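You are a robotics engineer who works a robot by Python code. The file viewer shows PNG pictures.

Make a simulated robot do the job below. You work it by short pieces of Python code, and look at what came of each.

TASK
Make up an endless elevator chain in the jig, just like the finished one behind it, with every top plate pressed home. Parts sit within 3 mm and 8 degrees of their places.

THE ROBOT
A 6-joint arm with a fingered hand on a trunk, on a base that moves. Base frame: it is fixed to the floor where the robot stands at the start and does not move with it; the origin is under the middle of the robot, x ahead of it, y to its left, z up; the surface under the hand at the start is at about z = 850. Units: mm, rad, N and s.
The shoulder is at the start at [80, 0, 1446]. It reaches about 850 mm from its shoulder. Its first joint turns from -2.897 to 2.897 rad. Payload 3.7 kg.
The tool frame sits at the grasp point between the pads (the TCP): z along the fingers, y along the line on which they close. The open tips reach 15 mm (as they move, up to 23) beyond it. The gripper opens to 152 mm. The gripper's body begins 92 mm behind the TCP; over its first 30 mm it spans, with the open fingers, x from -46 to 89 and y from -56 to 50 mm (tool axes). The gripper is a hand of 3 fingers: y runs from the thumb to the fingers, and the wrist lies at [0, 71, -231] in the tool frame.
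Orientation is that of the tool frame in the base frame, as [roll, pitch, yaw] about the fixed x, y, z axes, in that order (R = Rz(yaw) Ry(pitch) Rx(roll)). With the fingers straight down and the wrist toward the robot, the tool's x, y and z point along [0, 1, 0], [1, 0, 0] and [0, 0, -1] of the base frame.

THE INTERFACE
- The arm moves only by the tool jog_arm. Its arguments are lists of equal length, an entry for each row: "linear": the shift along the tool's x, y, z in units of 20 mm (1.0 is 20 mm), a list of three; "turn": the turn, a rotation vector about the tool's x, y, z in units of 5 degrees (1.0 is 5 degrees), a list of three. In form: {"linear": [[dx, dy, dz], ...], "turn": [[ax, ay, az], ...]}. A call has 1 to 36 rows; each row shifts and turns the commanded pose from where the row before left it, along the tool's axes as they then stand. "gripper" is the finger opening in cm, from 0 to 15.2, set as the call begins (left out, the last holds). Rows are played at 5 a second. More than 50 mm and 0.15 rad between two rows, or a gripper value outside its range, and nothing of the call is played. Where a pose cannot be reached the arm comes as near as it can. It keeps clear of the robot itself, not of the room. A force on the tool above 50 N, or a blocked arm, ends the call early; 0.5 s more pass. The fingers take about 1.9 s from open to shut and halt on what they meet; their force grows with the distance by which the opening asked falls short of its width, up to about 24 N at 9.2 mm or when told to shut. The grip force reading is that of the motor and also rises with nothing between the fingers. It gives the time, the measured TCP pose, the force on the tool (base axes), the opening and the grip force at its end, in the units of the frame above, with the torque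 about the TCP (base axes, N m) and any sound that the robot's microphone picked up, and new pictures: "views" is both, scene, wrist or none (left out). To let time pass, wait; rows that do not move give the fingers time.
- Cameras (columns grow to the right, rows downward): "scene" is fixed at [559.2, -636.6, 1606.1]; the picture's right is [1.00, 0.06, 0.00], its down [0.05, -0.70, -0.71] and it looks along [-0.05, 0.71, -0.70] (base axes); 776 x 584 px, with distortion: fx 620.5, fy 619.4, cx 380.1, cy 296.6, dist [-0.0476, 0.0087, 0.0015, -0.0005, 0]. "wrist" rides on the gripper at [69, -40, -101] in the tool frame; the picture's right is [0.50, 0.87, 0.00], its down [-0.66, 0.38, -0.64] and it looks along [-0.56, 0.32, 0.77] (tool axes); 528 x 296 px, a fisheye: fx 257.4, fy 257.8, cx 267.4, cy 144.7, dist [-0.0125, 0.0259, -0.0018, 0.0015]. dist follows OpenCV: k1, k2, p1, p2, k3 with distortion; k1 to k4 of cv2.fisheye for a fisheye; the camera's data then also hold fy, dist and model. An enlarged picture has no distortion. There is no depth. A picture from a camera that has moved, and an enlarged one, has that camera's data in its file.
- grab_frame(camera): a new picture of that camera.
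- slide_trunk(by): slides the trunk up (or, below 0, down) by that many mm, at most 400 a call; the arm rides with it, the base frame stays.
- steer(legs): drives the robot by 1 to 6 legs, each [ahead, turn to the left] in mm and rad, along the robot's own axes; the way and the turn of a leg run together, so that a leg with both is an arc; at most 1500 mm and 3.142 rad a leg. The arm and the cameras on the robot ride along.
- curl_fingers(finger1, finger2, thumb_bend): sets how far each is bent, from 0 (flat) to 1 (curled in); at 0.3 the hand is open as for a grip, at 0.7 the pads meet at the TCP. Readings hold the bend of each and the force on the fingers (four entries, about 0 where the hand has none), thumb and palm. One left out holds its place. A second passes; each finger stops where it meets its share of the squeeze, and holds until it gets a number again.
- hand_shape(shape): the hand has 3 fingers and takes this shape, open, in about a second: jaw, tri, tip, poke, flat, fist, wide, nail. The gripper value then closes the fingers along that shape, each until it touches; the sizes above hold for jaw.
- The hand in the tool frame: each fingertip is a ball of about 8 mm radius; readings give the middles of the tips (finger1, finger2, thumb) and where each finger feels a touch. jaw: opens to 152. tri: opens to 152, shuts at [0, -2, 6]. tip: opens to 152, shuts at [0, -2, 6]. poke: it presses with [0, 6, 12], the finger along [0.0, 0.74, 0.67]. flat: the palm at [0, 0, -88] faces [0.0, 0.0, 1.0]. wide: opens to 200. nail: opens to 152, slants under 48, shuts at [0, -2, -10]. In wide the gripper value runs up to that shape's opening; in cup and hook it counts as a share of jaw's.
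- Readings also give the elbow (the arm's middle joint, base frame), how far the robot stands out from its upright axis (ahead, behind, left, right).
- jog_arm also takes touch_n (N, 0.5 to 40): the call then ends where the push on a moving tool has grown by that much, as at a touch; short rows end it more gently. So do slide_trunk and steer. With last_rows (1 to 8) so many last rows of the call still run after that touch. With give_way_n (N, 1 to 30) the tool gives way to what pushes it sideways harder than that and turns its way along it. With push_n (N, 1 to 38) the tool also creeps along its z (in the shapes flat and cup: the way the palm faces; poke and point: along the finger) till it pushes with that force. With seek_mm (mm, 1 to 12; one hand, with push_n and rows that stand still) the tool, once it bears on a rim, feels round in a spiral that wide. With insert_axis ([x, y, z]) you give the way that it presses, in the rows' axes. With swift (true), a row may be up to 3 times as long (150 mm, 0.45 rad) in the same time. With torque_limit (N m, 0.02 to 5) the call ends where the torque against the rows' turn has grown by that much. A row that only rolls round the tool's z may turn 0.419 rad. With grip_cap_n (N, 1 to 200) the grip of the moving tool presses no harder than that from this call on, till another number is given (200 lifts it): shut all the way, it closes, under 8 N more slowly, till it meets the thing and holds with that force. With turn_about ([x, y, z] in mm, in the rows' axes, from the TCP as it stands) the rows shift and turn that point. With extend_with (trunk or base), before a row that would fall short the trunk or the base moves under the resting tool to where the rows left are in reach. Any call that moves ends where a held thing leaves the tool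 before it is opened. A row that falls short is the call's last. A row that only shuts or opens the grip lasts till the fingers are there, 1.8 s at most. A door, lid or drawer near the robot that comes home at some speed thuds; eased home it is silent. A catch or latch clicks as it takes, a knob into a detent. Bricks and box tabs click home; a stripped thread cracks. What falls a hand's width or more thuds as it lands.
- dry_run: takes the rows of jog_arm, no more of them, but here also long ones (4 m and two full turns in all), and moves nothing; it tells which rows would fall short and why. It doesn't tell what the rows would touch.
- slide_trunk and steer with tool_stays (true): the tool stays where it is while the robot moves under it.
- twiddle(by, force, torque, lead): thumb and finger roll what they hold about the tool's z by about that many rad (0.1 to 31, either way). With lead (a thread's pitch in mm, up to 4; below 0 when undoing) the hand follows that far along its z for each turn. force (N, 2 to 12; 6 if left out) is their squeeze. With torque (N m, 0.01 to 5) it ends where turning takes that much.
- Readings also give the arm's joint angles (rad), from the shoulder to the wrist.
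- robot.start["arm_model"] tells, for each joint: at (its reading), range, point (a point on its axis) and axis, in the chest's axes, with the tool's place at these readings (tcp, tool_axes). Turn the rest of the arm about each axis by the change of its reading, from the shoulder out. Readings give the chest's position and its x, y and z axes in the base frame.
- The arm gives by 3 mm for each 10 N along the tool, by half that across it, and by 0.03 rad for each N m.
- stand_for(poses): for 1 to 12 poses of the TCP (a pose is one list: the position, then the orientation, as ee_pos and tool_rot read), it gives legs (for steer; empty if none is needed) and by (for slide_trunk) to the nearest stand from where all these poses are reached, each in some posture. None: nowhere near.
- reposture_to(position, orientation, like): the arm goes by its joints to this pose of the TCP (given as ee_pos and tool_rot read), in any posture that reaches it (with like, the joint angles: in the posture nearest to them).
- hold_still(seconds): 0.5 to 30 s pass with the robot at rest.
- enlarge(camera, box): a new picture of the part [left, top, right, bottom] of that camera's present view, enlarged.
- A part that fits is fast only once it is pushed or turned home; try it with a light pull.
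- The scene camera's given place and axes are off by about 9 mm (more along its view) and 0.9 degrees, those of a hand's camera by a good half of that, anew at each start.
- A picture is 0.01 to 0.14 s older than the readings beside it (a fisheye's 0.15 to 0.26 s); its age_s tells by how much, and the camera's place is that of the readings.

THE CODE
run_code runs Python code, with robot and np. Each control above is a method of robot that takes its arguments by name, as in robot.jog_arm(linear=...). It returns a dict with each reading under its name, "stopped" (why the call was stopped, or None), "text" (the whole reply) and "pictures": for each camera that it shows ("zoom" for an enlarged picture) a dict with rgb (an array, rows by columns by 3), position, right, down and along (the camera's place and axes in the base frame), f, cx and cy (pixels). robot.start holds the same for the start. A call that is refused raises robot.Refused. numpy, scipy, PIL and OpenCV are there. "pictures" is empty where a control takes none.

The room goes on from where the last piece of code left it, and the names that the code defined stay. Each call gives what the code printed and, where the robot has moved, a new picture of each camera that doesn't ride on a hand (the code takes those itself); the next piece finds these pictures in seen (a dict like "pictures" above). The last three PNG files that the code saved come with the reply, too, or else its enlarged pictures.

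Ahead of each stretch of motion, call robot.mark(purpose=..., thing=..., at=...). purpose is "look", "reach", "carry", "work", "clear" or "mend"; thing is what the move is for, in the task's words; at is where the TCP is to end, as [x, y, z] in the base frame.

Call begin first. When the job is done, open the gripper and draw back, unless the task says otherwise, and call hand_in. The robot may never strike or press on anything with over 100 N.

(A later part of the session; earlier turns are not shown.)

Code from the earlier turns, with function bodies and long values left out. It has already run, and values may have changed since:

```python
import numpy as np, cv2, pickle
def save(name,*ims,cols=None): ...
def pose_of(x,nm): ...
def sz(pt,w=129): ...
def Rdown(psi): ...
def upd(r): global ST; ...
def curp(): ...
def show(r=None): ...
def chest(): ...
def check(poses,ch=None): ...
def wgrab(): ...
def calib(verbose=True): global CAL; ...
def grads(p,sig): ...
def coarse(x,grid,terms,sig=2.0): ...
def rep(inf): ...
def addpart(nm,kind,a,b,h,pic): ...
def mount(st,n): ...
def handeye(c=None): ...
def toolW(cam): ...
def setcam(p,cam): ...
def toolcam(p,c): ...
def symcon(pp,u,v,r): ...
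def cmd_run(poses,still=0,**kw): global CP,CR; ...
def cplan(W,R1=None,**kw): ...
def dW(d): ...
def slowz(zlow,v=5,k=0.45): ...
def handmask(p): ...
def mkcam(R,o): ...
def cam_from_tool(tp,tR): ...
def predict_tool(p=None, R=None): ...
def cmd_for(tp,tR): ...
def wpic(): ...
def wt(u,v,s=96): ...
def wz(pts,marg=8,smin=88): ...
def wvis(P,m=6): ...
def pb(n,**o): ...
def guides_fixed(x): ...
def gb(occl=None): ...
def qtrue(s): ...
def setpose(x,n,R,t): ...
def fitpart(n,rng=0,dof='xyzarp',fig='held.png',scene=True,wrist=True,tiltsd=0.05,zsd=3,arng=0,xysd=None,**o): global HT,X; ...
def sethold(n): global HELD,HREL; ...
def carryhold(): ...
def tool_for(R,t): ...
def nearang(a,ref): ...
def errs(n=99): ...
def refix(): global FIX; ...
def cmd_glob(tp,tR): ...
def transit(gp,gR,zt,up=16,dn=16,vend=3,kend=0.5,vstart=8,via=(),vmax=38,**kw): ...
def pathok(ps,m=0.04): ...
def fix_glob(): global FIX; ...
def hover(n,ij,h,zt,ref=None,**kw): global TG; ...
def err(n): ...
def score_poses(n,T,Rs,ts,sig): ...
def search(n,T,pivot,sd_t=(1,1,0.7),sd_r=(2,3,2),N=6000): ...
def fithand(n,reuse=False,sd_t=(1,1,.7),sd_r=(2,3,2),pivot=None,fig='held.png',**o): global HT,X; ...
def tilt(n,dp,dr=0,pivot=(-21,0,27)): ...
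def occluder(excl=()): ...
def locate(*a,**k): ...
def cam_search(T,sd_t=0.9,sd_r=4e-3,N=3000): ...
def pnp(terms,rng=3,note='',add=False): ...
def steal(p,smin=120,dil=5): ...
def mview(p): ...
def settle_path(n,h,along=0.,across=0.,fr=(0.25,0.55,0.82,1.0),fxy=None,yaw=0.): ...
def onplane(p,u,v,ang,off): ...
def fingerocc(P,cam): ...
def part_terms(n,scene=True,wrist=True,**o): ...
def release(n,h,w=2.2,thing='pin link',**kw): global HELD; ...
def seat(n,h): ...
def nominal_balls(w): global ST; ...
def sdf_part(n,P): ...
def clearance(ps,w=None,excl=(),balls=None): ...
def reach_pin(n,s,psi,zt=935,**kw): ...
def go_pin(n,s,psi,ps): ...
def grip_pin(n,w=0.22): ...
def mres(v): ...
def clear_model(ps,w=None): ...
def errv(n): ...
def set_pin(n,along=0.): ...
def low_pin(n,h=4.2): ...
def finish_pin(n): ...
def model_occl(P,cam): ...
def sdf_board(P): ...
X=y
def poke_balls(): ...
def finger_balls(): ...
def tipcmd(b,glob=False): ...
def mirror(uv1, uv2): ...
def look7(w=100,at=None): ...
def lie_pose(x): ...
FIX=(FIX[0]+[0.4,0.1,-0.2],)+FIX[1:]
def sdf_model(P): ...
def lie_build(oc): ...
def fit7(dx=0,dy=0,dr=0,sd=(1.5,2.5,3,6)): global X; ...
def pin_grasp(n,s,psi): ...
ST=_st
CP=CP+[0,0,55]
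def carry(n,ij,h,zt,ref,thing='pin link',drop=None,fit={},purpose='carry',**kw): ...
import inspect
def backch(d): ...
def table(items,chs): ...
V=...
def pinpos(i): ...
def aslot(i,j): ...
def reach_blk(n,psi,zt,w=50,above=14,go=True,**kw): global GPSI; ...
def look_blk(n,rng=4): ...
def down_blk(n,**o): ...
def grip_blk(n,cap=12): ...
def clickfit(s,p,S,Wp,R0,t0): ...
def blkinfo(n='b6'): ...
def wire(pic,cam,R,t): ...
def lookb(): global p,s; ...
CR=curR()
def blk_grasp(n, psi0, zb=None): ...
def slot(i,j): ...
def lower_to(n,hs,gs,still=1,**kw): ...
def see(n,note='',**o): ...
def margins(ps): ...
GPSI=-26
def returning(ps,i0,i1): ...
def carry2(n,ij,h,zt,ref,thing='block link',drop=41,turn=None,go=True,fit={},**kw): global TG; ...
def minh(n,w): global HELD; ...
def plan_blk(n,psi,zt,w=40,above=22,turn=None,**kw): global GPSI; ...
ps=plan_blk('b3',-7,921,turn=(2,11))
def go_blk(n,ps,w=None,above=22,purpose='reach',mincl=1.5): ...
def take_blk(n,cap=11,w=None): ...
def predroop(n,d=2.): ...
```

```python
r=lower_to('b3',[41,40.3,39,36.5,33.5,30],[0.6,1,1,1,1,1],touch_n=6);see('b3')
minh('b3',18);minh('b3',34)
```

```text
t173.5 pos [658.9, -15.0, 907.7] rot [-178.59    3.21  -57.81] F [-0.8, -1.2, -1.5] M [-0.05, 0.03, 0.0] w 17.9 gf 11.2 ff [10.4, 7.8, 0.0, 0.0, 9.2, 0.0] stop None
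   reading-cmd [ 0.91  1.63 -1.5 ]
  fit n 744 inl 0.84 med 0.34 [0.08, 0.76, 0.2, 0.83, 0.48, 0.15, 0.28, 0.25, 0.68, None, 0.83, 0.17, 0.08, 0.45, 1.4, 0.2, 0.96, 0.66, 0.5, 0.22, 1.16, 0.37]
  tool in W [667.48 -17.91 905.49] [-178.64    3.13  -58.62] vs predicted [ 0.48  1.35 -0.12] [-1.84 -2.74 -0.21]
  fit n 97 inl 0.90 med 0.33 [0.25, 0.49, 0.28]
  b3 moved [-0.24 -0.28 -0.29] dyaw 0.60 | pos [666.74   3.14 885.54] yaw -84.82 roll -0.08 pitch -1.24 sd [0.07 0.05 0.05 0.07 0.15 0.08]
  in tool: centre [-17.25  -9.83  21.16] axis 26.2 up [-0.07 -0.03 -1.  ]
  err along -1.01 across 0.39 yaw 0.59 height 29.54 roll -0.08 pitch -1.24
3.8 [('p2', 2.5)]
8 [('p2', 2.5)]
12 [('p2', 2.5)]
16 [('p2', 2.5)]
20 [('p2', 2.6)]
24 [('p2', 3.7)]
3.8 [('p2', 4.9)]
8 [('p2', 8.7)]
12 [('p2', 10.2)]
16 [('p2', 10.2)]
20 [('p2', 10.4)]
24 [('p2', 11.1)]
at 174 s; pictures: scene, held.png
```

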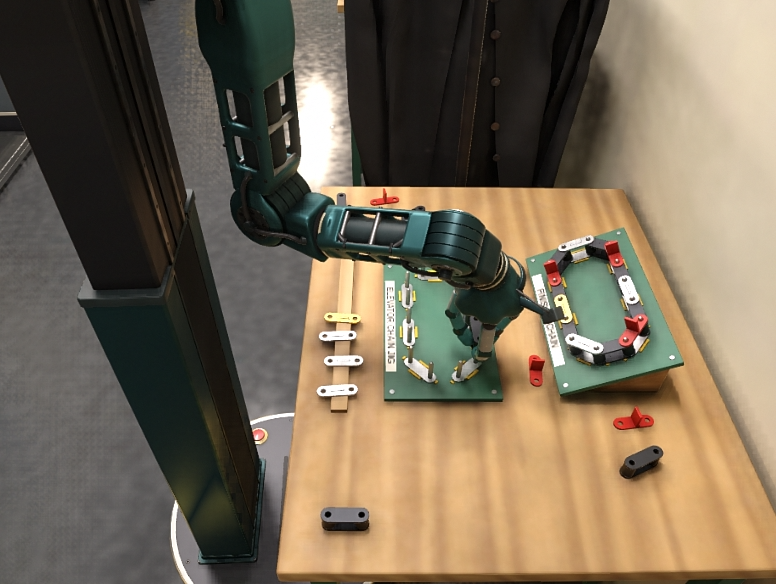

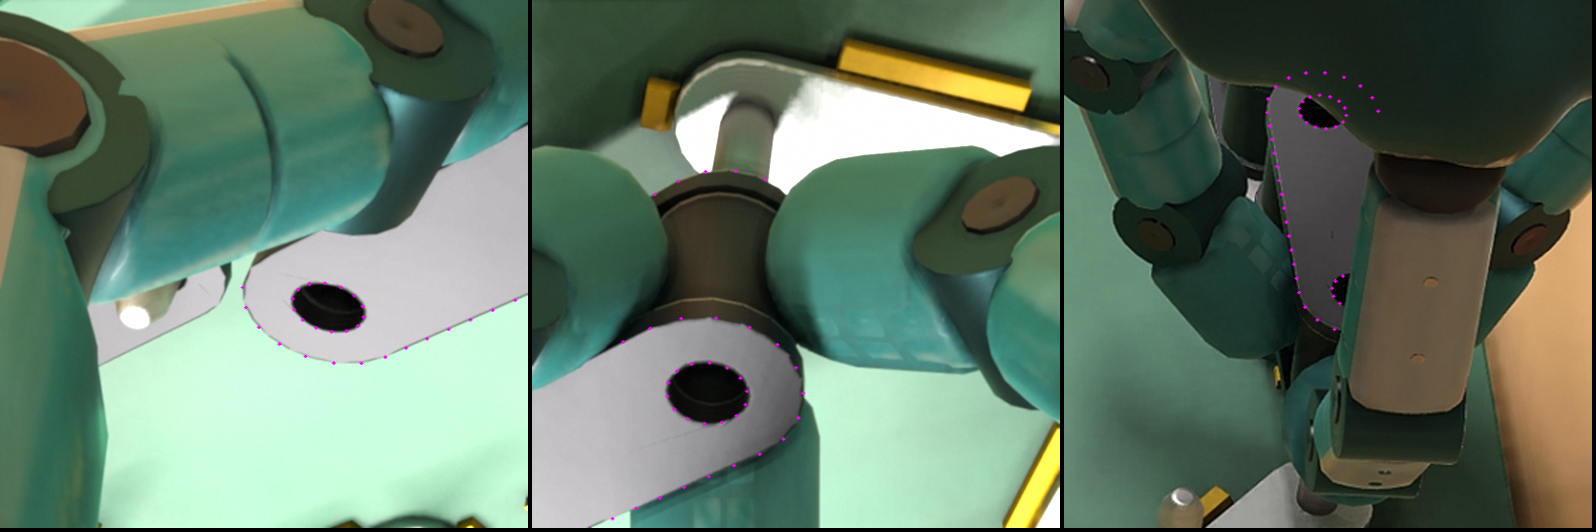

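```python
def finish_blk(n,w=3.4):
    r=lower_to(n,[27.5,23.5,18.5,13.5,9,5.8,3.9],[0.7,1,1,1,1,1,1],touch_n=6);see(n)
    e=errv(n)
    if e[2]<5.5: release(n,3,w=w,thing='block link');seat(n,2.95);return True
    return False
print(finish_blk('b3'))
```

```text
t175.6 pos [657.5, -19.1, 882.6] rot [-178.13    4.24  -58.27] F [0.3, -0.2, -1.6] M [-0.04, 0.02, -0.02] w 18.4 gf 10.4 ff [9.4, 7.5, 0.0, 0.0, 9.2, 0.0] stop None
   reading-cmd [ 0.02 -1.02 -0.76]
  fit n 560 inl 0.87 med 0.36 [0.38, 0.73, 0.18, 0.52, 0.48, 0.38, 0.26, 0.19, 0.2, 0.53, 1.56, None, 1.14, 0.58, 0.14, None, 0.22, 0.59]
  tool in W [667.15 -20.15 879.98] [-178.11    4.    -59.11] vs predicted [ 0.18 -0.77  0.6 ] [-3.9  -0.58  1.15]
  fit n 55 inl 0.93 med 0.24 [0.15, 0.26, 0.26]
  b3 moved [ 0.21  0.39 -0.11] dyaw -0.22 | pos [666.81   1.66 860.3 ] yaw -85.57 roll 0.75 pitch -0.08 sd [0.06 0.05 0.04 0.07 0.11 0.07]
  in tool: centre [-17.47 -10.21  21.29] axis 26.4 up [-0.08 -0.02 -1.  ]
  err along 0.48 across 0.34 yaw -0.16 height 4.30 roll 0.75 pitch -0.08
t177.1 pos [657.5, -19.1, 882.5] rot [-178.13    4.24  -58.27] F [-0.2, -0.1, -0.4] M [0.01, -0.01, -0.02] w 34.0 gf 0.0 ff [0.0, 0.0, 0.0, 0.0, 0.0, 0.0] stop None
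   reading-cmd [ 0.02 -1.02 -0.86]
  fit n 598 inl 0.85 med 0.35 [0.24, 0.78, 0.21, 0.77, 0.5, 0.21, 0.22, 0.11, 0.17, 0.48, 0.15, None, 1.24, 0.98, 0.12, None, 0.61, 0.66]
  tool in W [667.07 -20.1  879.97] [-178.03    4.03  -59.1 ] vs predicted [-0.08  0.05 -0.01] [ 1.19 -0.84  0.16]
  fit n 79 inl 0.82 med 0.41 [0.26, 0.62, 0.37]
  b3 moved [ 0.33 -0.67  0.35] dyaw -0.21 | pos [666.77   1.44 859.35] yaw -85.62 roll -0.03 pitch -0.31 sd [0.1  0.1  0.08 0.13 0.19 0.12]
  err along 0.69 across 0.28 yaw -0.21 height 3.35 roll -0.03 pitch -0.31
True
at 177 s; pictures: scene, held.png
```

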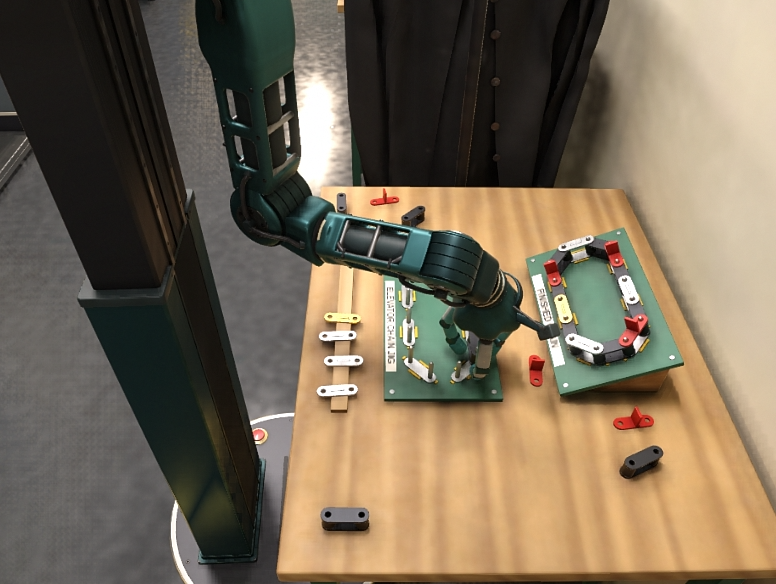

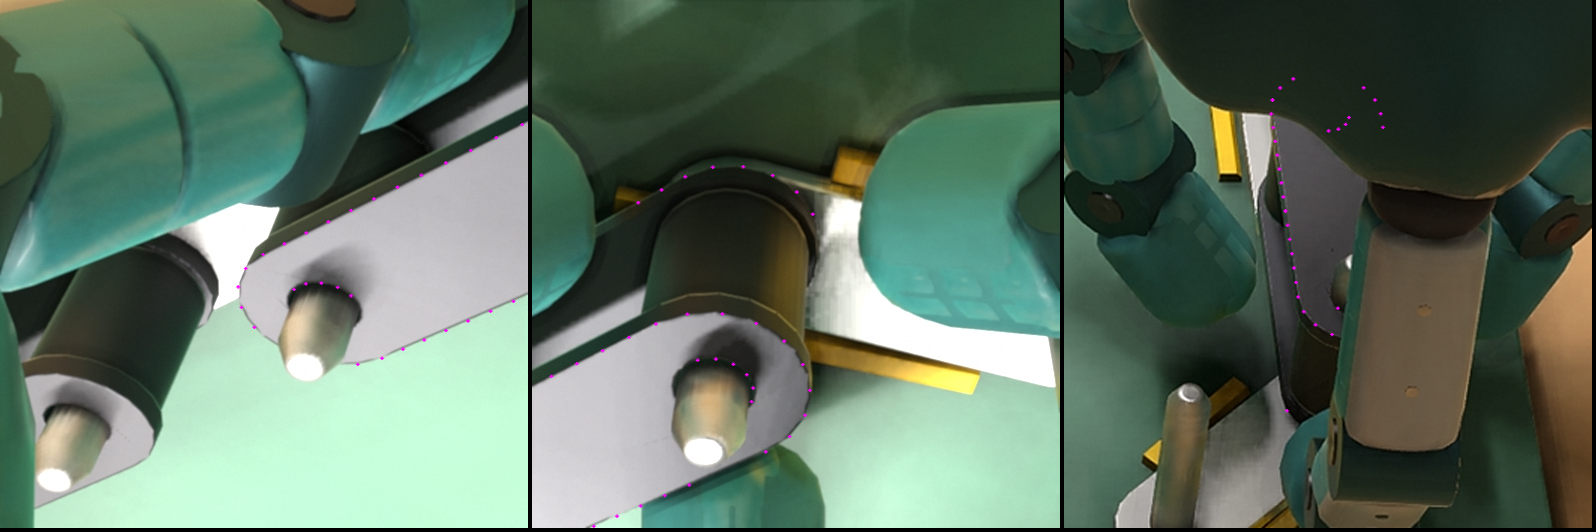

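```python
GPSI=-63;tp,tR,sf=blk_grasp('b4',GPSI);gp,gR=cmd_glob(tp,tR);print(sf,gp,ST['chest position'])
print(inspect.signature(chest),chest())
c0=chest()
for dz in(0,20,30,40,50):
    cc=(c0[0]-[0,0,dz],c0[1]) if isinstance(c0,tuple) else c0-[0,0,dz]
    print(dz,check([(gp,gR)],cc),'|',check([(gp+[0,0,22],gR)],cc),'|',check([(gp+[0,0,52],gR)],cc))
```

```text
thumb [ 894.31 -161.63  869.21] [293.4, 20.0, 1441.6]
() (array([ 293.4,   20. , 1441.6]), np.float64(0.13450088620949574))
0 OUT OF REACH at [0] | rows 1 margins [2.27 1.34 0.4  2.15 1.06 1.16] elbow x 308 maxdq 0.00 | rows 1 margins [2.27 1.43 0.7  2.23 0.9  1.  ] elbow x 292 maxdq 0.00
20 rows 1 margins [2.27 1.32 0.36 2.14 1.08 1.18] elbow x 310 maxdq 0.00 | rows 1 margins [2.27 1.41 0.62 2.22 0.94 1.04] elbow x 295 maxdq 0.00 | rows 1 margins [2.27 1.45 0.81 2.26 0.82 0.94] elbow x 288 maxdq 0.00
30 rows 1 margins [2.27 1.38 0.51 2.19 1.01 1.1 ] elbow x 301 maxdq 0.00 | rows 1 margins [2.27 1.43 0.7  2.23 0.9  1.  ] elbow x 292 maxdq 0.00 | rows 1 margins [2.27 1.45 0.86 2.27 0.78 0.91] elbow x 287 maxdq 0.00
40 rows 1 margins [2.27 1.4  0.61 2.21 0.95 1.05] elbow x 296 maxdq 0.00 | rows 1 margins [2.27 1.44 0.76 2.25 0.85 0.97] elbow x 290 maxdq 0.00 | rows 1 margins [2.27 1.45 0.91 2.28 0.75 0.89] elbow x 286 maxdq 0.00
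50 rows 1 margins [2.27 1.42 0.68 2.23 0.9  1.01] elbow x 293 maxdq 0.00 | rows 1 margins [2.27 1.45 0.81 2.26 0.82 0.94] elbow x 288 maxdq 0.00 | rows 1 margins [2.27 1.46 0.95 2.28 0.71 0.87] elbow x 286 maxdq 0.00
at 177 s; pictures: none, as the robot has not moved
```

```python
ps=transit(gp+[0,0,53],gR,922,up=34,dn=0,vend=8);print(np.round([p for p,R in ps]));pathok(ps);cl=clearance(ps);cm=clear_model(ps);assert cl[0][1][0]>1 and cm>4
robot.mark(purpose='reach',thing='block link',at=gp.tolist())
r=cmd_run(ps,still=0);assert not r['stopped']
def trunk(by):
    global CP
    r=upd(robot.slide_trunk(by=by));show(ST);assert not ST['stopped'];CP=CP+[0,0,by];print('   reading-cmd',curp()-CP)
trunk(-32)
r=cmd_run([],still=1)
fix_glob();look_blk('b4')
```

```text
path: rows 11 margins [2.27 1.01 0.6  2.22 0.51 0.74] elbow x 68 maxdq 0.20
[[ 658.  -18.  890.]
 [ 662.  -21.  907.]
 [ 685.  -35.  921.]
 [ 717.  -54.  922.]
 [ 750.  -74.  922.]
 [ 783.  -94.  922.]
 [ 815. -114.  922.]
 [ 848. -133.  922.]
 [ 873. -149.  922.]
 [ 889. -158.  922.]
 [ 894. -162.  922.]]
 clearance: [('b3', (0.5, 2, 'hand')), ('p2', (3.9, 3, 'hand')), ('p6', (21.0, 1, 'hand')), ('b4', (31.2, 9, 'hand'))]
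 model clearance 23 at row 5
Traceback (most recent call last):
  File "code137", line 1, in <module>
    ps=transit(gp+[0,0,53],gR,922,up=34,dn=0,vend=8);print(np.round([p for p,R in ps]));pathok(ps);cl=clearance(ps);cm=clear_model(ps);assert cl[0][1][0]>1 and cm>4
                                                                                                                                              ^^^^^^^^^^^^^^^^^^^^^^
AssertionError
at 177 s; pictures: none, as the robot has not moved
```

```python
def trunk(by):
    global CP
    upd(robot.slide_trunk(by=by));show(ST);assert not ST['stopped'];CP=CP+[0,0,by];print('   reading-cmd',curp()-CP)
def lifted(ps,zfree):
    # no sideways motion or turn below zfree
    return [((np.r_[CP[:2],p[2]],CR) if (p[2]<zfree and i<4) else (p,R)) for i,(p,R) in enumerate(ps)]
ps=lifted(transit(gp+[0,0,53],gR,923,up=34,dn=0,vend=8),910);print(np.round([p for p,R in ps]));pathok(ps);cl=clearance(ps);cm=clear_model(ps);assert cl[0][1][0]>1 and cm>4
robot.mark(purpose='reach',thing='block link',at=gp.tolist())
r=cmd_run(ps,still=0);assert not r['stopped']
trunk(-32)
r=cmd_run([],still=1)
fix_glob();look_blk('b4')
```

```text
path: rows 11 margins [2.27 1.01 0.6  2.22 0.51 0.74] elbow x 68 maxdq 0.20
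[[ 657.  -18.  890.]
 [ 657.  -18.  908.]
 [ 684.  -34.  922.]
 [ 717.  -54.  923.]
 [ 750.  -74.  923.]
 [ 782.  -94.  923.]
 [ 815. -114.  922.]
 [ 847. -133.  922.]
 [ 873. -149.  922.]
 [ 889. -158.  922.]
 [ 894. -162.  922.]]
 clearance: [('b3', (0.9, 1, 'hand')), ('p2', (6.7, 3, 'hand')), ('p6', (21.0, 1, 'hand')), ('b4', (31.3, 9, 'hand'))]
 model clearance 24 at row 5
Traceback (most recent call last):
  File "code138", line 7, in <module>
    ps=lifted(transit(gp+[0,0,53],gR,923,up=34,dn=0,vend=8),910);print(np.round([p for p,R in ps]));pathok(ps);cl=clearance(ps);cm=clear_model(ps);assert cl[0][1][0]>1 and cm>4
                                                                                                                                                          ^^^^^^^^^^^^^^^^^^^^^^
AssertionError
at 177 s; pictures: none, as the robot has not moved
```

```python
robot.mark(purpose='reach',thing='block link',at=gp.tolist())
r=cmd_run(ps,still=0);assert not r['stopped']
trunk(-32)
r=cmd_run([],still=1)
fix_glob();look_blk('b4')
```

```text
t179.8 pos [894.9, -160.4, 920.5] rot [179.56   0.   -60.79] F [0.5, -0.7, -0.6] M [-0.02, 0.01, 0.01] w 33.6 gf 0.1 ff [0.0, 0.0, 0.0, 0.1, 0.0, 0.0] stop None
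   reading-cmd [ 0.59  1.23 -1.71]
t180.9 pos [893.5, -159.7, 890.3] rot [179.68  -0.17 -61.02] F [-0.1, 0.3, -0.5] M [-0.01, -0.01, -0.01] w 33.6 gf 0.1 ff [0.1, 0.1, 0.0, 0.0, 0.0, 0.0] stop None
   reading-cmd [-0.81  1.93  0.09]
t181.1 pos [893.8, -159.6, 890.0] rot [179.68  -0.17 -61.02] F [0.7, 0.5, -0.2] M [-0.03, 0.02, 0.01] w 33.6 gf 0.0 ff [0.0, 0.1, 0.1, 0.0, 0.0, 0.0] stop None
   reading-cmd [-0.51  2.03 -0.21]
  fit n 188 inl 0.91 med 0.29 [0.2, 0.28, 0.35]
  tool in W [ 903.61 -167.4   887.12] [179.51  -0.16 -61.65] vs predicted [-1.94  2.44 -1.03] [-6.42  6.19  7.1 ]
  fit n 139 inl 0.96 med 0.19 [0.21, 0.17]
  b4 moved [ 0.03 -0.1  -0.04] dyaw -0.05 | pos [ 886.98 -179.82  847.7 ] yaw 27.89 roll -0.33 pitch 0.05 sd [0.03 0.05 0.02 0.04 0.12 0.05]
  to go [  1.99  -2.57 -20.18] [ 0.37 -0.35 -0.46]
at 181 s; pictures: scene, held.png
```

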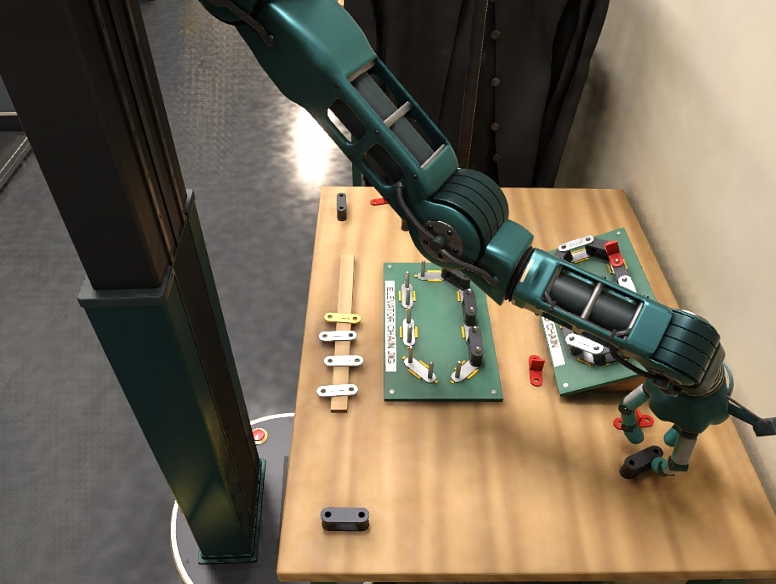

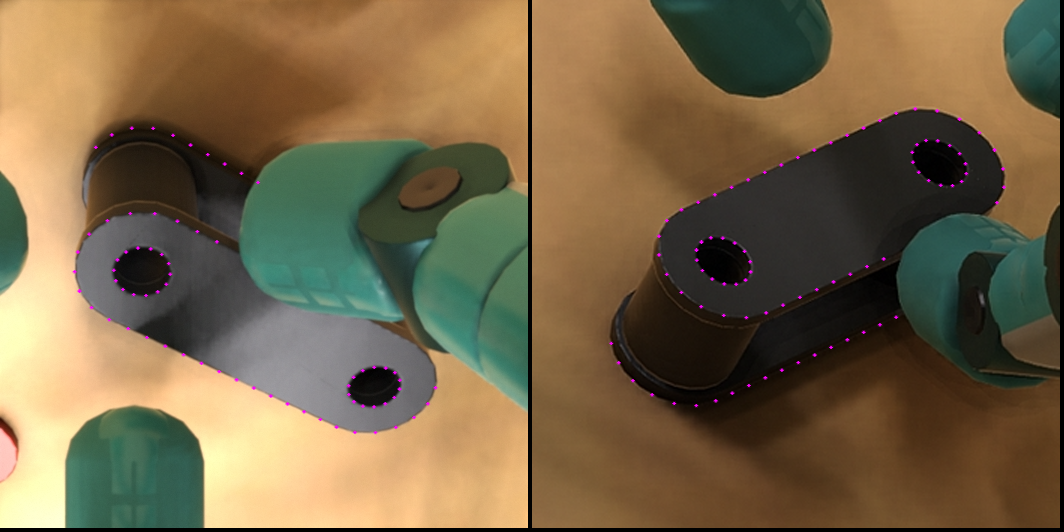

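```python
take_blk('b4',w=40)
```

```text
clearance: [('b4', (2.0, 2, 'hand')), ('r2', (26.8, 4, 'hand'))]
t182.3 pos [896.2, -162.2, 868.4] rot [-179.68    0.11  -61.48] F [-0.5, 0.2, 0.3] M [0.0, 0.02, 0.02] w 39.8 gf 0.0 ff [0.0, 0.0, 0.0, 0.1, 0.1, 0.1] stop None
   reading-cmd [-0.11  1.94 -1.83]
t183.5 pos [896.1, -162.3, 868.1] rot [-179.68    0.11  -61.48] F [0.0, 0.3, 0.5] M [0.02, -0.01, -0.02] w 15.4 gf 10.6 ff [8.2, 8.5, 0.0, 0.0, 8.8, 0.0] stop None
   reading-cmd [-0.21  1.84 -2.13]
  tips [[12.6, 7.2, 6.2], [-12.4, 7.7, 6.4], [0.1, -14.8, 6.1]] [[8.3, 4.2, 6.2], [-8.5, 3.9, 6.0], [-0.5, -8.5, 6.5]]
  fit n 169 inl 0.88 med 0.30 [0.36, 0.27]
  tool in W [ 905.33 -170.24  866.39] [-179.84    0.01  -62.48] vs predicted [-0.27 -0.27 -0.55] [ 1.54 -2.39 -6.31]
  fit n 143 inl 0.78 med 0.39 [1.32, 0.57, 0.26]
  b4 moved [-0.08 -0.08  0.54] dyaw 0.13 | pos [ 886.9  -179.91  848.24] yaw 28.01 roll -0.11 pitch -0.34 sd [0.06 0.08 0.05 0.08 0.18 0.11]
  in tool: centre [ 0.06 20.86 18.1 ] axis -90.5 up [-0.  0. -1.]
at 184 s; pictures: scene, held.png
```

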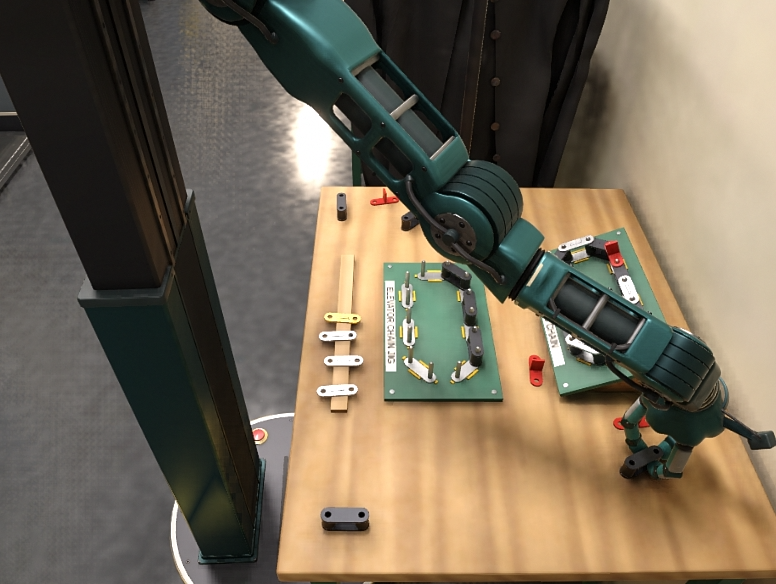

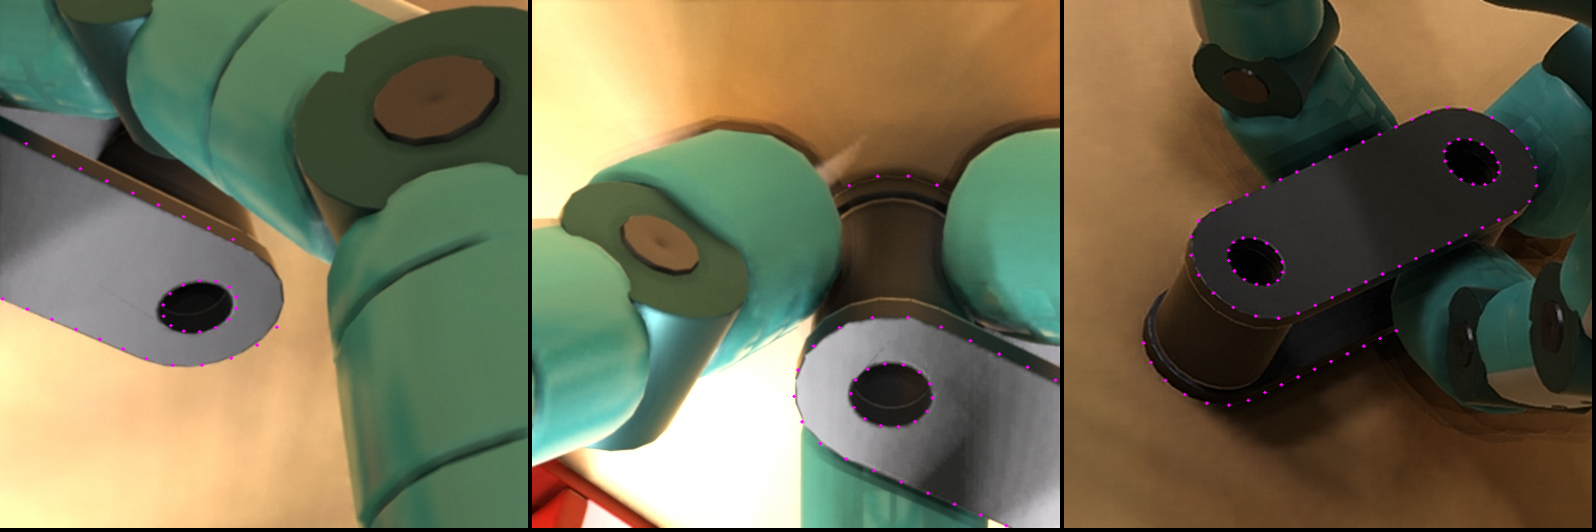

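```python
predroop('b4',2.5)
carry2('b4',(5,6),44.5,929,4,up=24)
```

```text
in tool: centre [ 0.06 20.27 19.  ] axis -90.5 up [-0.    0.05 -1.  ]
 goal [630.02 -46.82 920.51] [177.29   0.14 -84.68]
 path: rows 14 margins [2.26 0.95 0.32 2.19 0.51 0.3 ] elbow x 49 maxdq 0.29
 clearance: [('p2', (9.5, 13, 'load')), ('p4', (9.5, 13, 'load')), ('b3', (25.3, 13, 'hand')), ('r2', (29.6, 1, 'hand'))]
 model clearance 47 at row 5
t187.2 pos [630.1, -46.1, 919.9] rot [177.22   0.   -84.68] F [-0.4, 0.1, -1.4] M [-0.05, -0.03, -0.02] w 15.0 gf 11.0 ff [9.5, 9.2, 0.0, 0.0, 9.6, 0.0] stop None
   reading-cmd [ 0.08  0.72 -0.61]
  tips [[11.6, 7.1, 5.4], [-12.4, 7.7, 6.4], [0.1, -14.8, 6.1]]
  fit n 540 inl 0.79 med 0.45 [0.34, 0.82, 1.18, 0.42, 1.68, 0.45, None, 0.21, 1.19, 0.05, 1.09, 0.47, 0.74, 0.16, 0.48, None, 0.84, 0.48, None, 0.32, 0.43]
  tool in W [638.89 -48.5  917.25] [177.01  -0.12 -85.29] vs predicted [-1.43  1.32 -1.28] [-4.27  5.11  4.52]
  fit n 130 inl 0.95 med 0.26 [0.3, 0.39, 0.18]
  b4 moved [-0.56  0.84 -0.23] dyaw 0.60 | pos [617.18 -49.5  899.1 ] yaw 5.80 roll 0.19 pitch 1.23 sd [0.04 0.05 0.05 0.08 0.08 0.09]
  in tool: centre [-0.83 20.75 19.25] axis -91.1 up [ 0.    0.03 -1.  ]
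  err along -1.89 across 2.16 yaw 0.86 height 43.10 roll 0.19 pitch 1.23
at 187 s; pictures: scene, held.png
```

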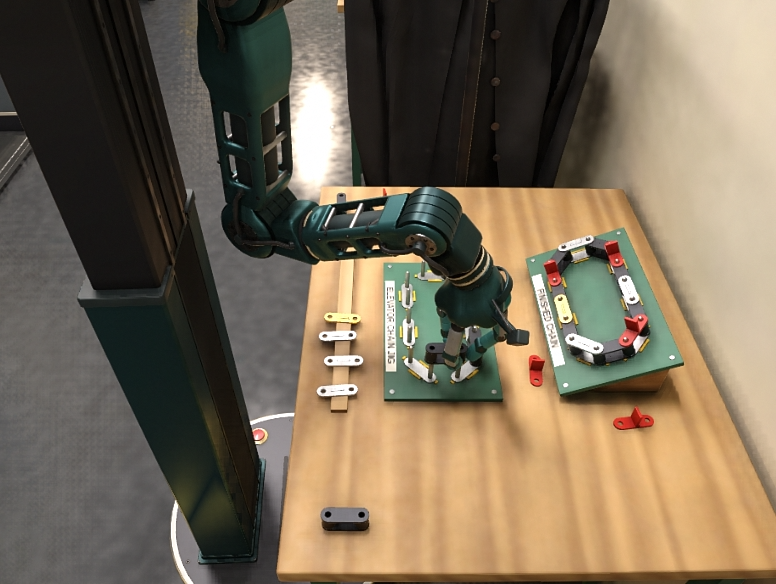

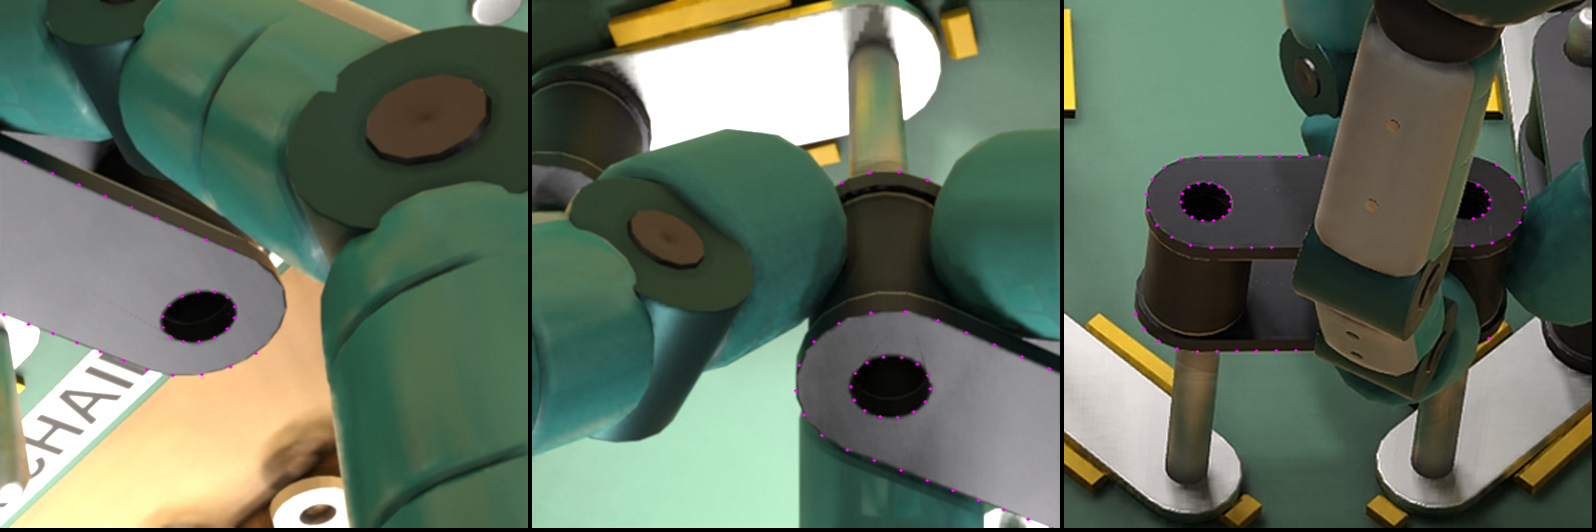

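```python
for n in('p2','p4'): fitpart(n,dof='xya',fig=n+'.png')
c,a=slot(5,6);TG=(c,nearang(a,TG[1]));err('b4');print(np.linalg.norm(pinpos(5)-pinpos(6))-X['P'],pinpos(5)-V[5],pinpos(6)-V[6])
```

```text
fit n 114 inl 0.82 med 0.36 [0.42, 0.25]
  p2 moved [-0.43  0.26  0.  ] dyaw -2.05 | pos [653.83 -33.74 856.  ] yaw 46.51 roll 0.00 pitch 0.00 sd [0.04 0.04 0.13]
  fit n 120 inl 0.94 med 0.14 [0.83, 0.13]
  p4 moved [-0.04 -0.03  0.  ] dyaw -0.01 | pos [582.58 -39.29 856.  ] yaw -42.36 roll 0.00 pitch 0.00 sd [0.01 0.01 0.03]
  err along -1.37 across 1.78 yaw -0.35 height 43.10 roll 0.19 pitch 1.23
-0.018563115079402337 [-0.14 -0.63] [-0.3  1. ]
at 187 s; pictures: p2.png, p4.png
```

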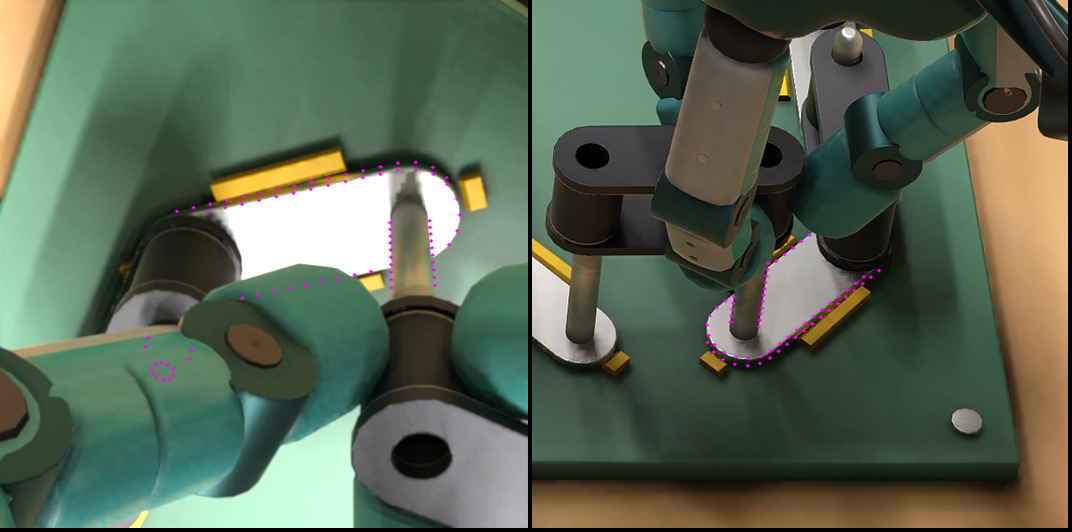

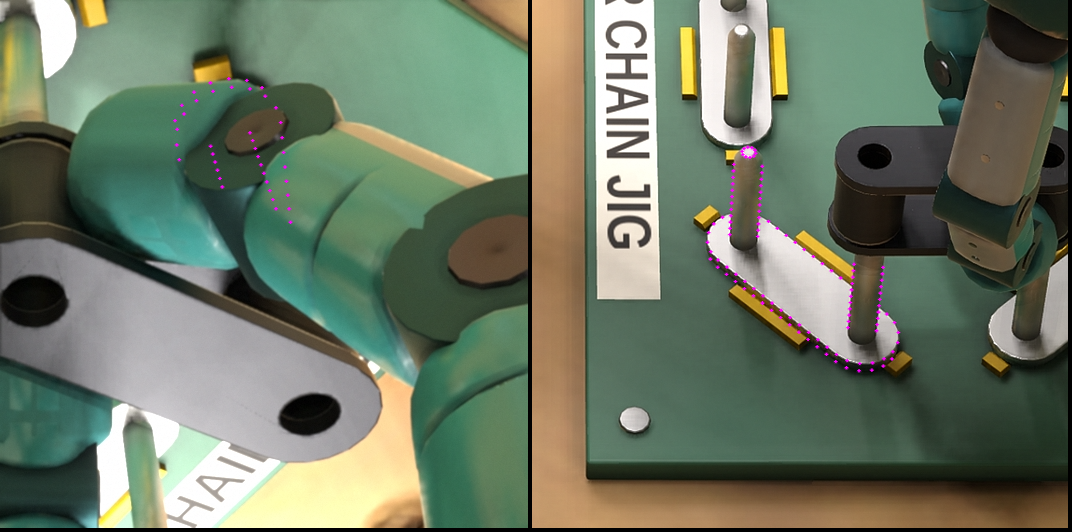

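```python
see('b4')
r=lower_to('b4',[42.3,40.8,39,36.5,33.5,30],[0.6,1,1,1,1,1],touch_n=6);see('b4')
minh('b4',15);minh('b4',34)
```

```text
fit n 555 inl 0.85 med 0.41 [0.21, 0.47, 1.07, 0.41, 0.28, 0.73, 0.64, 1.33, 0.87, None, 0.17, 0.98, 0.2, 0.52, None, 0.77, 0.38, None, 0.26, 0.36]
  tool in W [638.74 -48.62 917.43] [177.04  -0.15 -85.33] vs predicted [-0.15 -0.12  0.17] [-0.52 -0.66 -0.67]
  fit n 131 inl 0.95 med 0.33 [0.28, 0.45, 0.32]
  b4 moved [ 0.11 -0.12  0.18] dyaw 0.02 | pos [617.15 -49.74 899.44] yaw 5.78 roll 0.11 pitch 1.14 sd [0.07 0.07 0.06 0.1  0.12 0.12]
  in tool: centre [-0.7  20.66 19.07] axis -91.1 up [ 0.    0.03 -1.  ]
  err along -1.43 across 1.54 yaw -0.38 height 43.44 roll 0.11 pitch 1.14
t189.1 pos [631.3, -48.1, 906.2] rot [178.3   -0.06 -84.11] F [-0.5, 0.0, -0.8] M [-0.01, -0.02, 0.01] w 15.1 gf 10.7 ff [9.8, 9.2, 0.1, 0.0, 9.6, 0.0] stop None
   reading-cmd [ 0.06 -0.07 -1.43]
  fit n 556 inl 0.83 med 0.39 [0.28, 0.36, 0.68, 0.83, 0.51, 1.21, None, 1.17, 1.01, 0.27, 0.69, 0.68, 0.29, 0.48, 0.54, 0.29, 0.4, None, 0.27, 0.35]
  tool in W [639.87 -49.52 904.58] [178.21  -0.2  -84.85] vs predicted [-0.09  0.34  0.16] [ 0.66 -0.23  1.78]
  fit n 131 inl 0.94 med 0.27 [0.37, 0.47, 0.18]
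  b4 moved [ 0.12 -0.07  0.11] dyaw -0.04 | pos [618.77 -50.88 886.26] yaw 6.21 roll -0.27 pitch -0.10 sd [0.05 0.06 0.05 0.09 0.09 0.11]
  in tool: centre [-0.61 20.55 18.96] axis -91.1 up [-0.    0.03 -1.  ]
  err along 0.06 across 0.24 yaw 0.06 height 30.26 roll -0.27 pitch -0.10
3.8 [('p2', 1.9), ('b3', 6.4)]
8 [('p2', 1.9), ('b3', 7.7)]
12 [('p2', 1.9), ('b3', 9.3)]
16 [('p2', 1.9), ('b3', 10.3)]
20 [('p2', 1.9), ('b3', 11.5)]
24 [('p2', 2.5)]
3.8 [('p2', 5.6), ('b3', 6.6)]
8 [('p2', 9.3), ('b3', 7.6)]
12 [('p2', 11.1), ('b3', 7.7)]
16 [('p2', 11.1), ('b3', 8.0)]
20 [('p2', 11.1), ('b3', 8.5)]
24 [('p2', 11.5), ('b3', 9.7)]
at 189 s; pictures: scene, held.png
```

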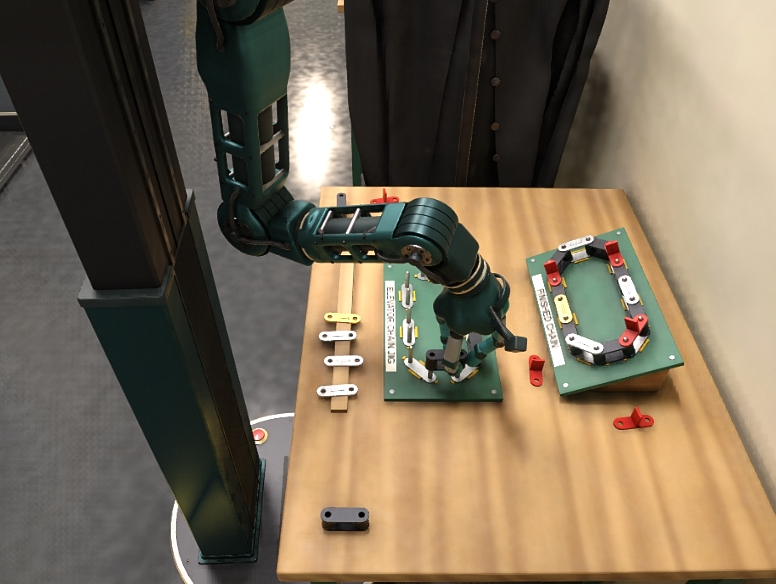

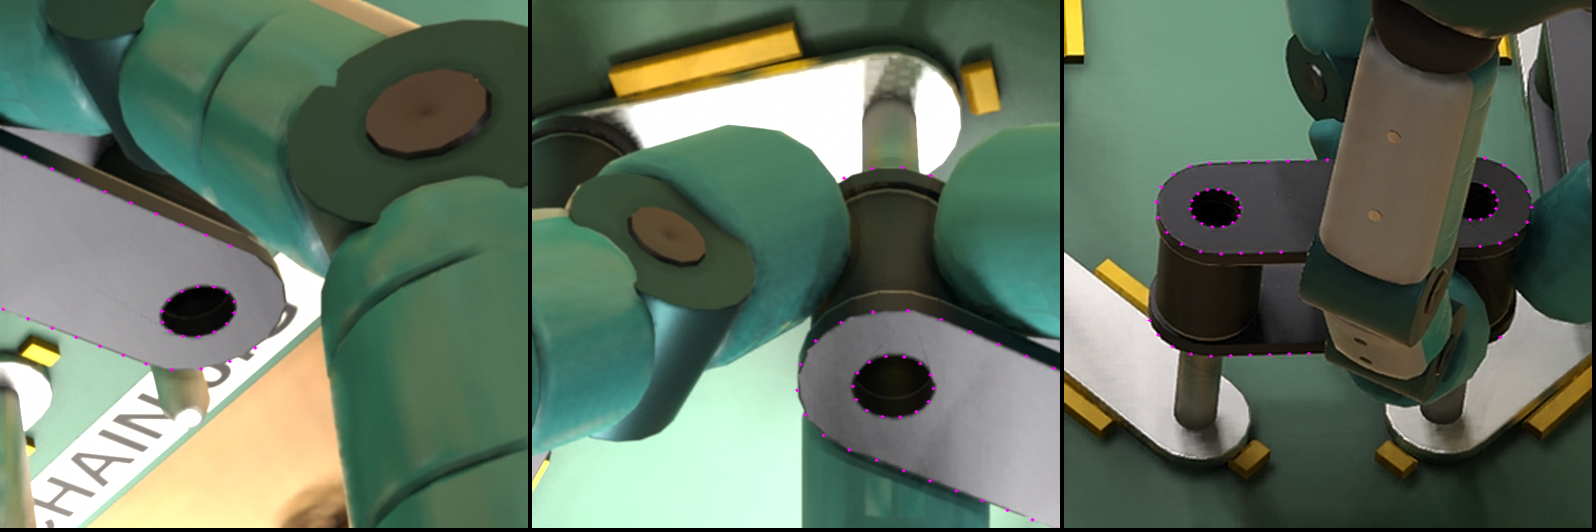

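```python
print(finish_blk('b4',w=3.6))
```

```text
t191.2 pos [632.0, -47.8, 879.9] rot [178.3   -0.06 -84.11] F [0.4, 0.3, -0.8] M [0.0, 0.01, 0.02] w 15.1 gf 11.1 ff [9.5, 9.0, 0.0, 0.1, 9.5, 0.0] stop None
   reading-cmd [ 0.77  0.56 -1.59]
  fit n 578 inl 0.88 med 0.40 [1.02, 0.71, 0.12, 0.08, 0.83, 1.02, None, 0.5, 0.19, 0.31, 0.58, 0.66, 0.26, 0.31, 1.22, 0.45, 0.43, 0.39]
  tool in W [639.72 -49.77 877.94] [178.17  -0.22 -84.8 ] vs predicted [-0.15  0.1  -0.23] [-4.73 -1.57  1.97]
  fit n 77 inl 0.95 med 0.29 [0.29, 0.25, 0.33]
  b4 moved [ 0.08 -0.01 -0.08] dyaw 0.30 | pos [618.7  -51.17 859.56] yaw 6.57 roll -0.27 pitch -0.49 sd [0.07 0.08 0.08 0.11 0.1  0.13]
  in tool: centre [-0.59 20.47 19.04] axis -91.4 up [-0.    0.04 -1.  ]
  err along -0.04 across -0.04 yaw 0.41 height 3.56 roll -0.27 pitch -0.49
t192.6 pos [632.0, -47.8, 880.3] rot [178.3   -0.06 -84.11] F [0.9, 0.2, 0.1] M [0.01, -0.01, 0.0] w 36.7 gf 0.1 ff [0.0, 0.1, 0.1, 0.0, 0.0, 0.0] stop None
   reading-cmd [ 0.77  0.56 -1.19]
  fit n 649 inl 0.88 med 0.40 [0.29, 0.74, 0.34, 0.15, 0.7, 0.82, None, 0.48, 0.26, 0.26, 0.62, 0.67, 0.27, 0.4, 0.39, 0.41, 0.45, 0.4]
  tool in W [639.74 -49.81 878.1 ] [178.12  -0.25 -84.8 ] vs predicted [ 0.02 -0.04  0.16] [-0.65  0.68 -0.09]
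  fit n 83 inl 0.90 med 0.30 [0.28, 0.33, 0.33]
  b4 moved [-0.09  0.05  0.17] dyaw 0.16 | pos [618.65 -51.07 859.17] yaw 6.32 roll -0.10 pitch -0.24 sd [0.08 0.06 0.08 0.11 0.1  0.14]
  err along -0.08 across 0.06 yaw 0.16 height 3.17 roll -0.10 pitch -0.24
True
at 193 s; pictures: scene, held.png
```

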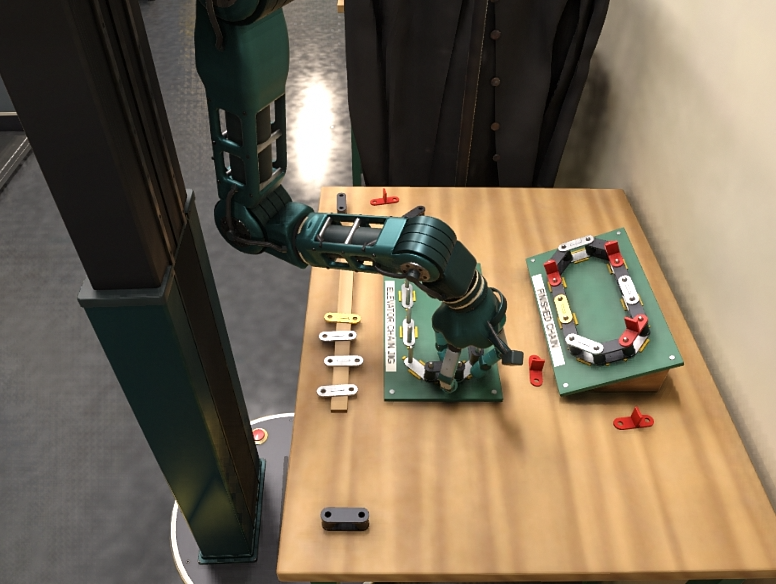

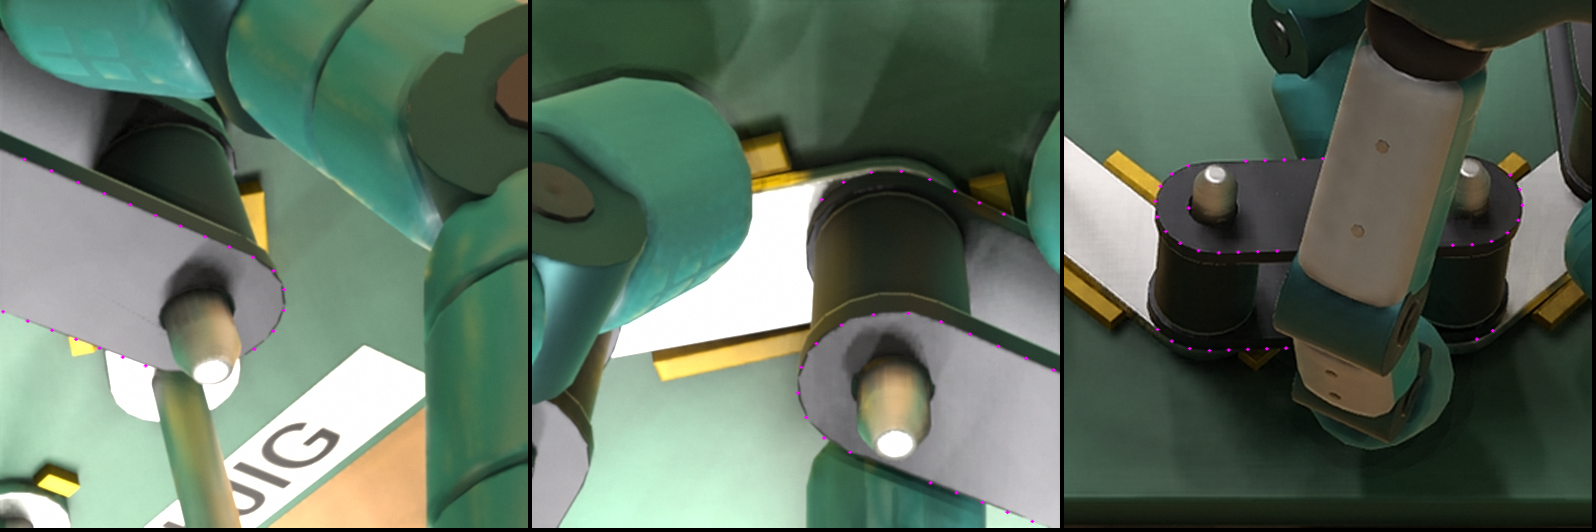

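```python
def red_grasp(n,psi0,zb=14.,opt=1):
    a=X[n+'a'];o=np.pi/6 if opt==1 else 0.;k=np.round((np.radians(psi0)-a-o)/(np.pi/3));psi=a+o+k*np.pi/3
    dirs=[psi-np.pi/6,psi-5*np.pi/6,psi+np.pi/2];i=int(np.argmin([abs(np.sin(d-a) if opt==1 else np.cos(d-a)) for d in dirs]))
    e=np.array([np.cos(dirs[i]),np.sin(dirs[i])]);tR=Rdown(psi)
    tip=np.r_[np.array([X[n+'x'],X[n+'y']])-(2.7 if opt==1 else -6)*e,X['tz']+zb]
    return tip-tR@[0.,0.2,5.9],tR,['finger1','finger2','thumb'][i]
for n,psi,opt in(('r2',-79,1),('r2',-49,2),('r1',-63,1),('r1',-3,1),('r1',-33,2)):
    tp,tR,sf=red_grasp(n,psi,opt=opt);gp,gR=cmd_glob(tp,tR);print(n,psi,sf,gp,check([(gp,gR)]));clear_model([(gp,gR)],24)
for ij,psi in(((6,7),-43.5),((10,11),-56),((10,11),4),((10,11),-26)):
    c,a=slot(*ij)
    for z in(37,58): print(ij,psi,z,check([cmd_glob(np.r_[c,X['jz']+z],Rdown(np.radians(psi)))]))
s=sz(np.array([X['r2x'],X['r2y']+10,X['tz']+13]),110);s1=sz(np.array([X['r1x'],X['r1y'],X['tz']+13]),110);save('a.png',s['rgb'],s1['rgb'])
```

```text
r2 -79 thumb [ 881.   -100.52  869.95] rows 1 margins [2.41 1.64 1.02 2.46 1.01 0.51] elbow x 260 maxdq 0.00
 model clearance -10 at row 0
r2 -49 finger1 [ 884.82 -105.67  869.94] rows 1 margins [2.35 1.5  0.76 2.19 0.81 1.15] elbow x 288 maxdq 0.00
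 model clearance -2 at row 0
r1 -63 finger1 [750.41 -13.39 870.08] rows 1 margins [2.49 1.23 0.84 2.4  0.72 0.61] elbow x 138 maxdq 0.00
 model clearance -20 at row 0
r1 -3 thumb [750.08 -18.62 870.08] rows 1 margins [2.42 1.44 1.12 2.16 0.13 1.54] elbow x 197 maxdq 0.00
 model clearance -10 at row 0
r1 -33 finger2 [744.32 -15.8  870.08] rows 1 margins [2.42 1.31 0.94 2.19 0.42 1.11] elbow x 159 maxdq 0.00
 model clearance -9 at row 0
(6, 7) -43.5 37 rows 1 margins [2.25 1.03 0.51 2.19 0.33 1.  ] elbow x 74 maxdq 0.00
(6, 7) -43.5 58 rows 1 margins [2.25 1.04 0.45 2.18 0.26 0.95] elbow x 78 maxdq 0.00
(10, 11) -56 37 rows 1 margins [2.74 0.94 0.44 2.63 0.75 0.2 ] elbow x 43 maxdq 0.00
(10, 11) -56 58 rows 1 margins [2.74 0.96 0.37 2.64 0.67 0.18] elbow x 49 maxdq 0.00
(10, 11) 4 37 rows 1 margins [2.83 1.11 0.6  2.13 0.18 1.19] elbow x 101 maxdq 0.00
(10, 11) 4 58 rows 1 margins [2.83 1.13 0.54 2.12 0.12 1.13] elbow x 107 maxdq 0.00
(10, 11) -26 37 rows 1 margins [2.86 1.01 0.5  2.29 0.5  0.77] elbow x 66 maxdq 0.00
(10, 11) -26 58 rows 1 margins [2.86 1.03 0.43 2.29 0.43 0.72] elbow x 72 maxdq 0.00
at 193 s; pictures: a.png
```

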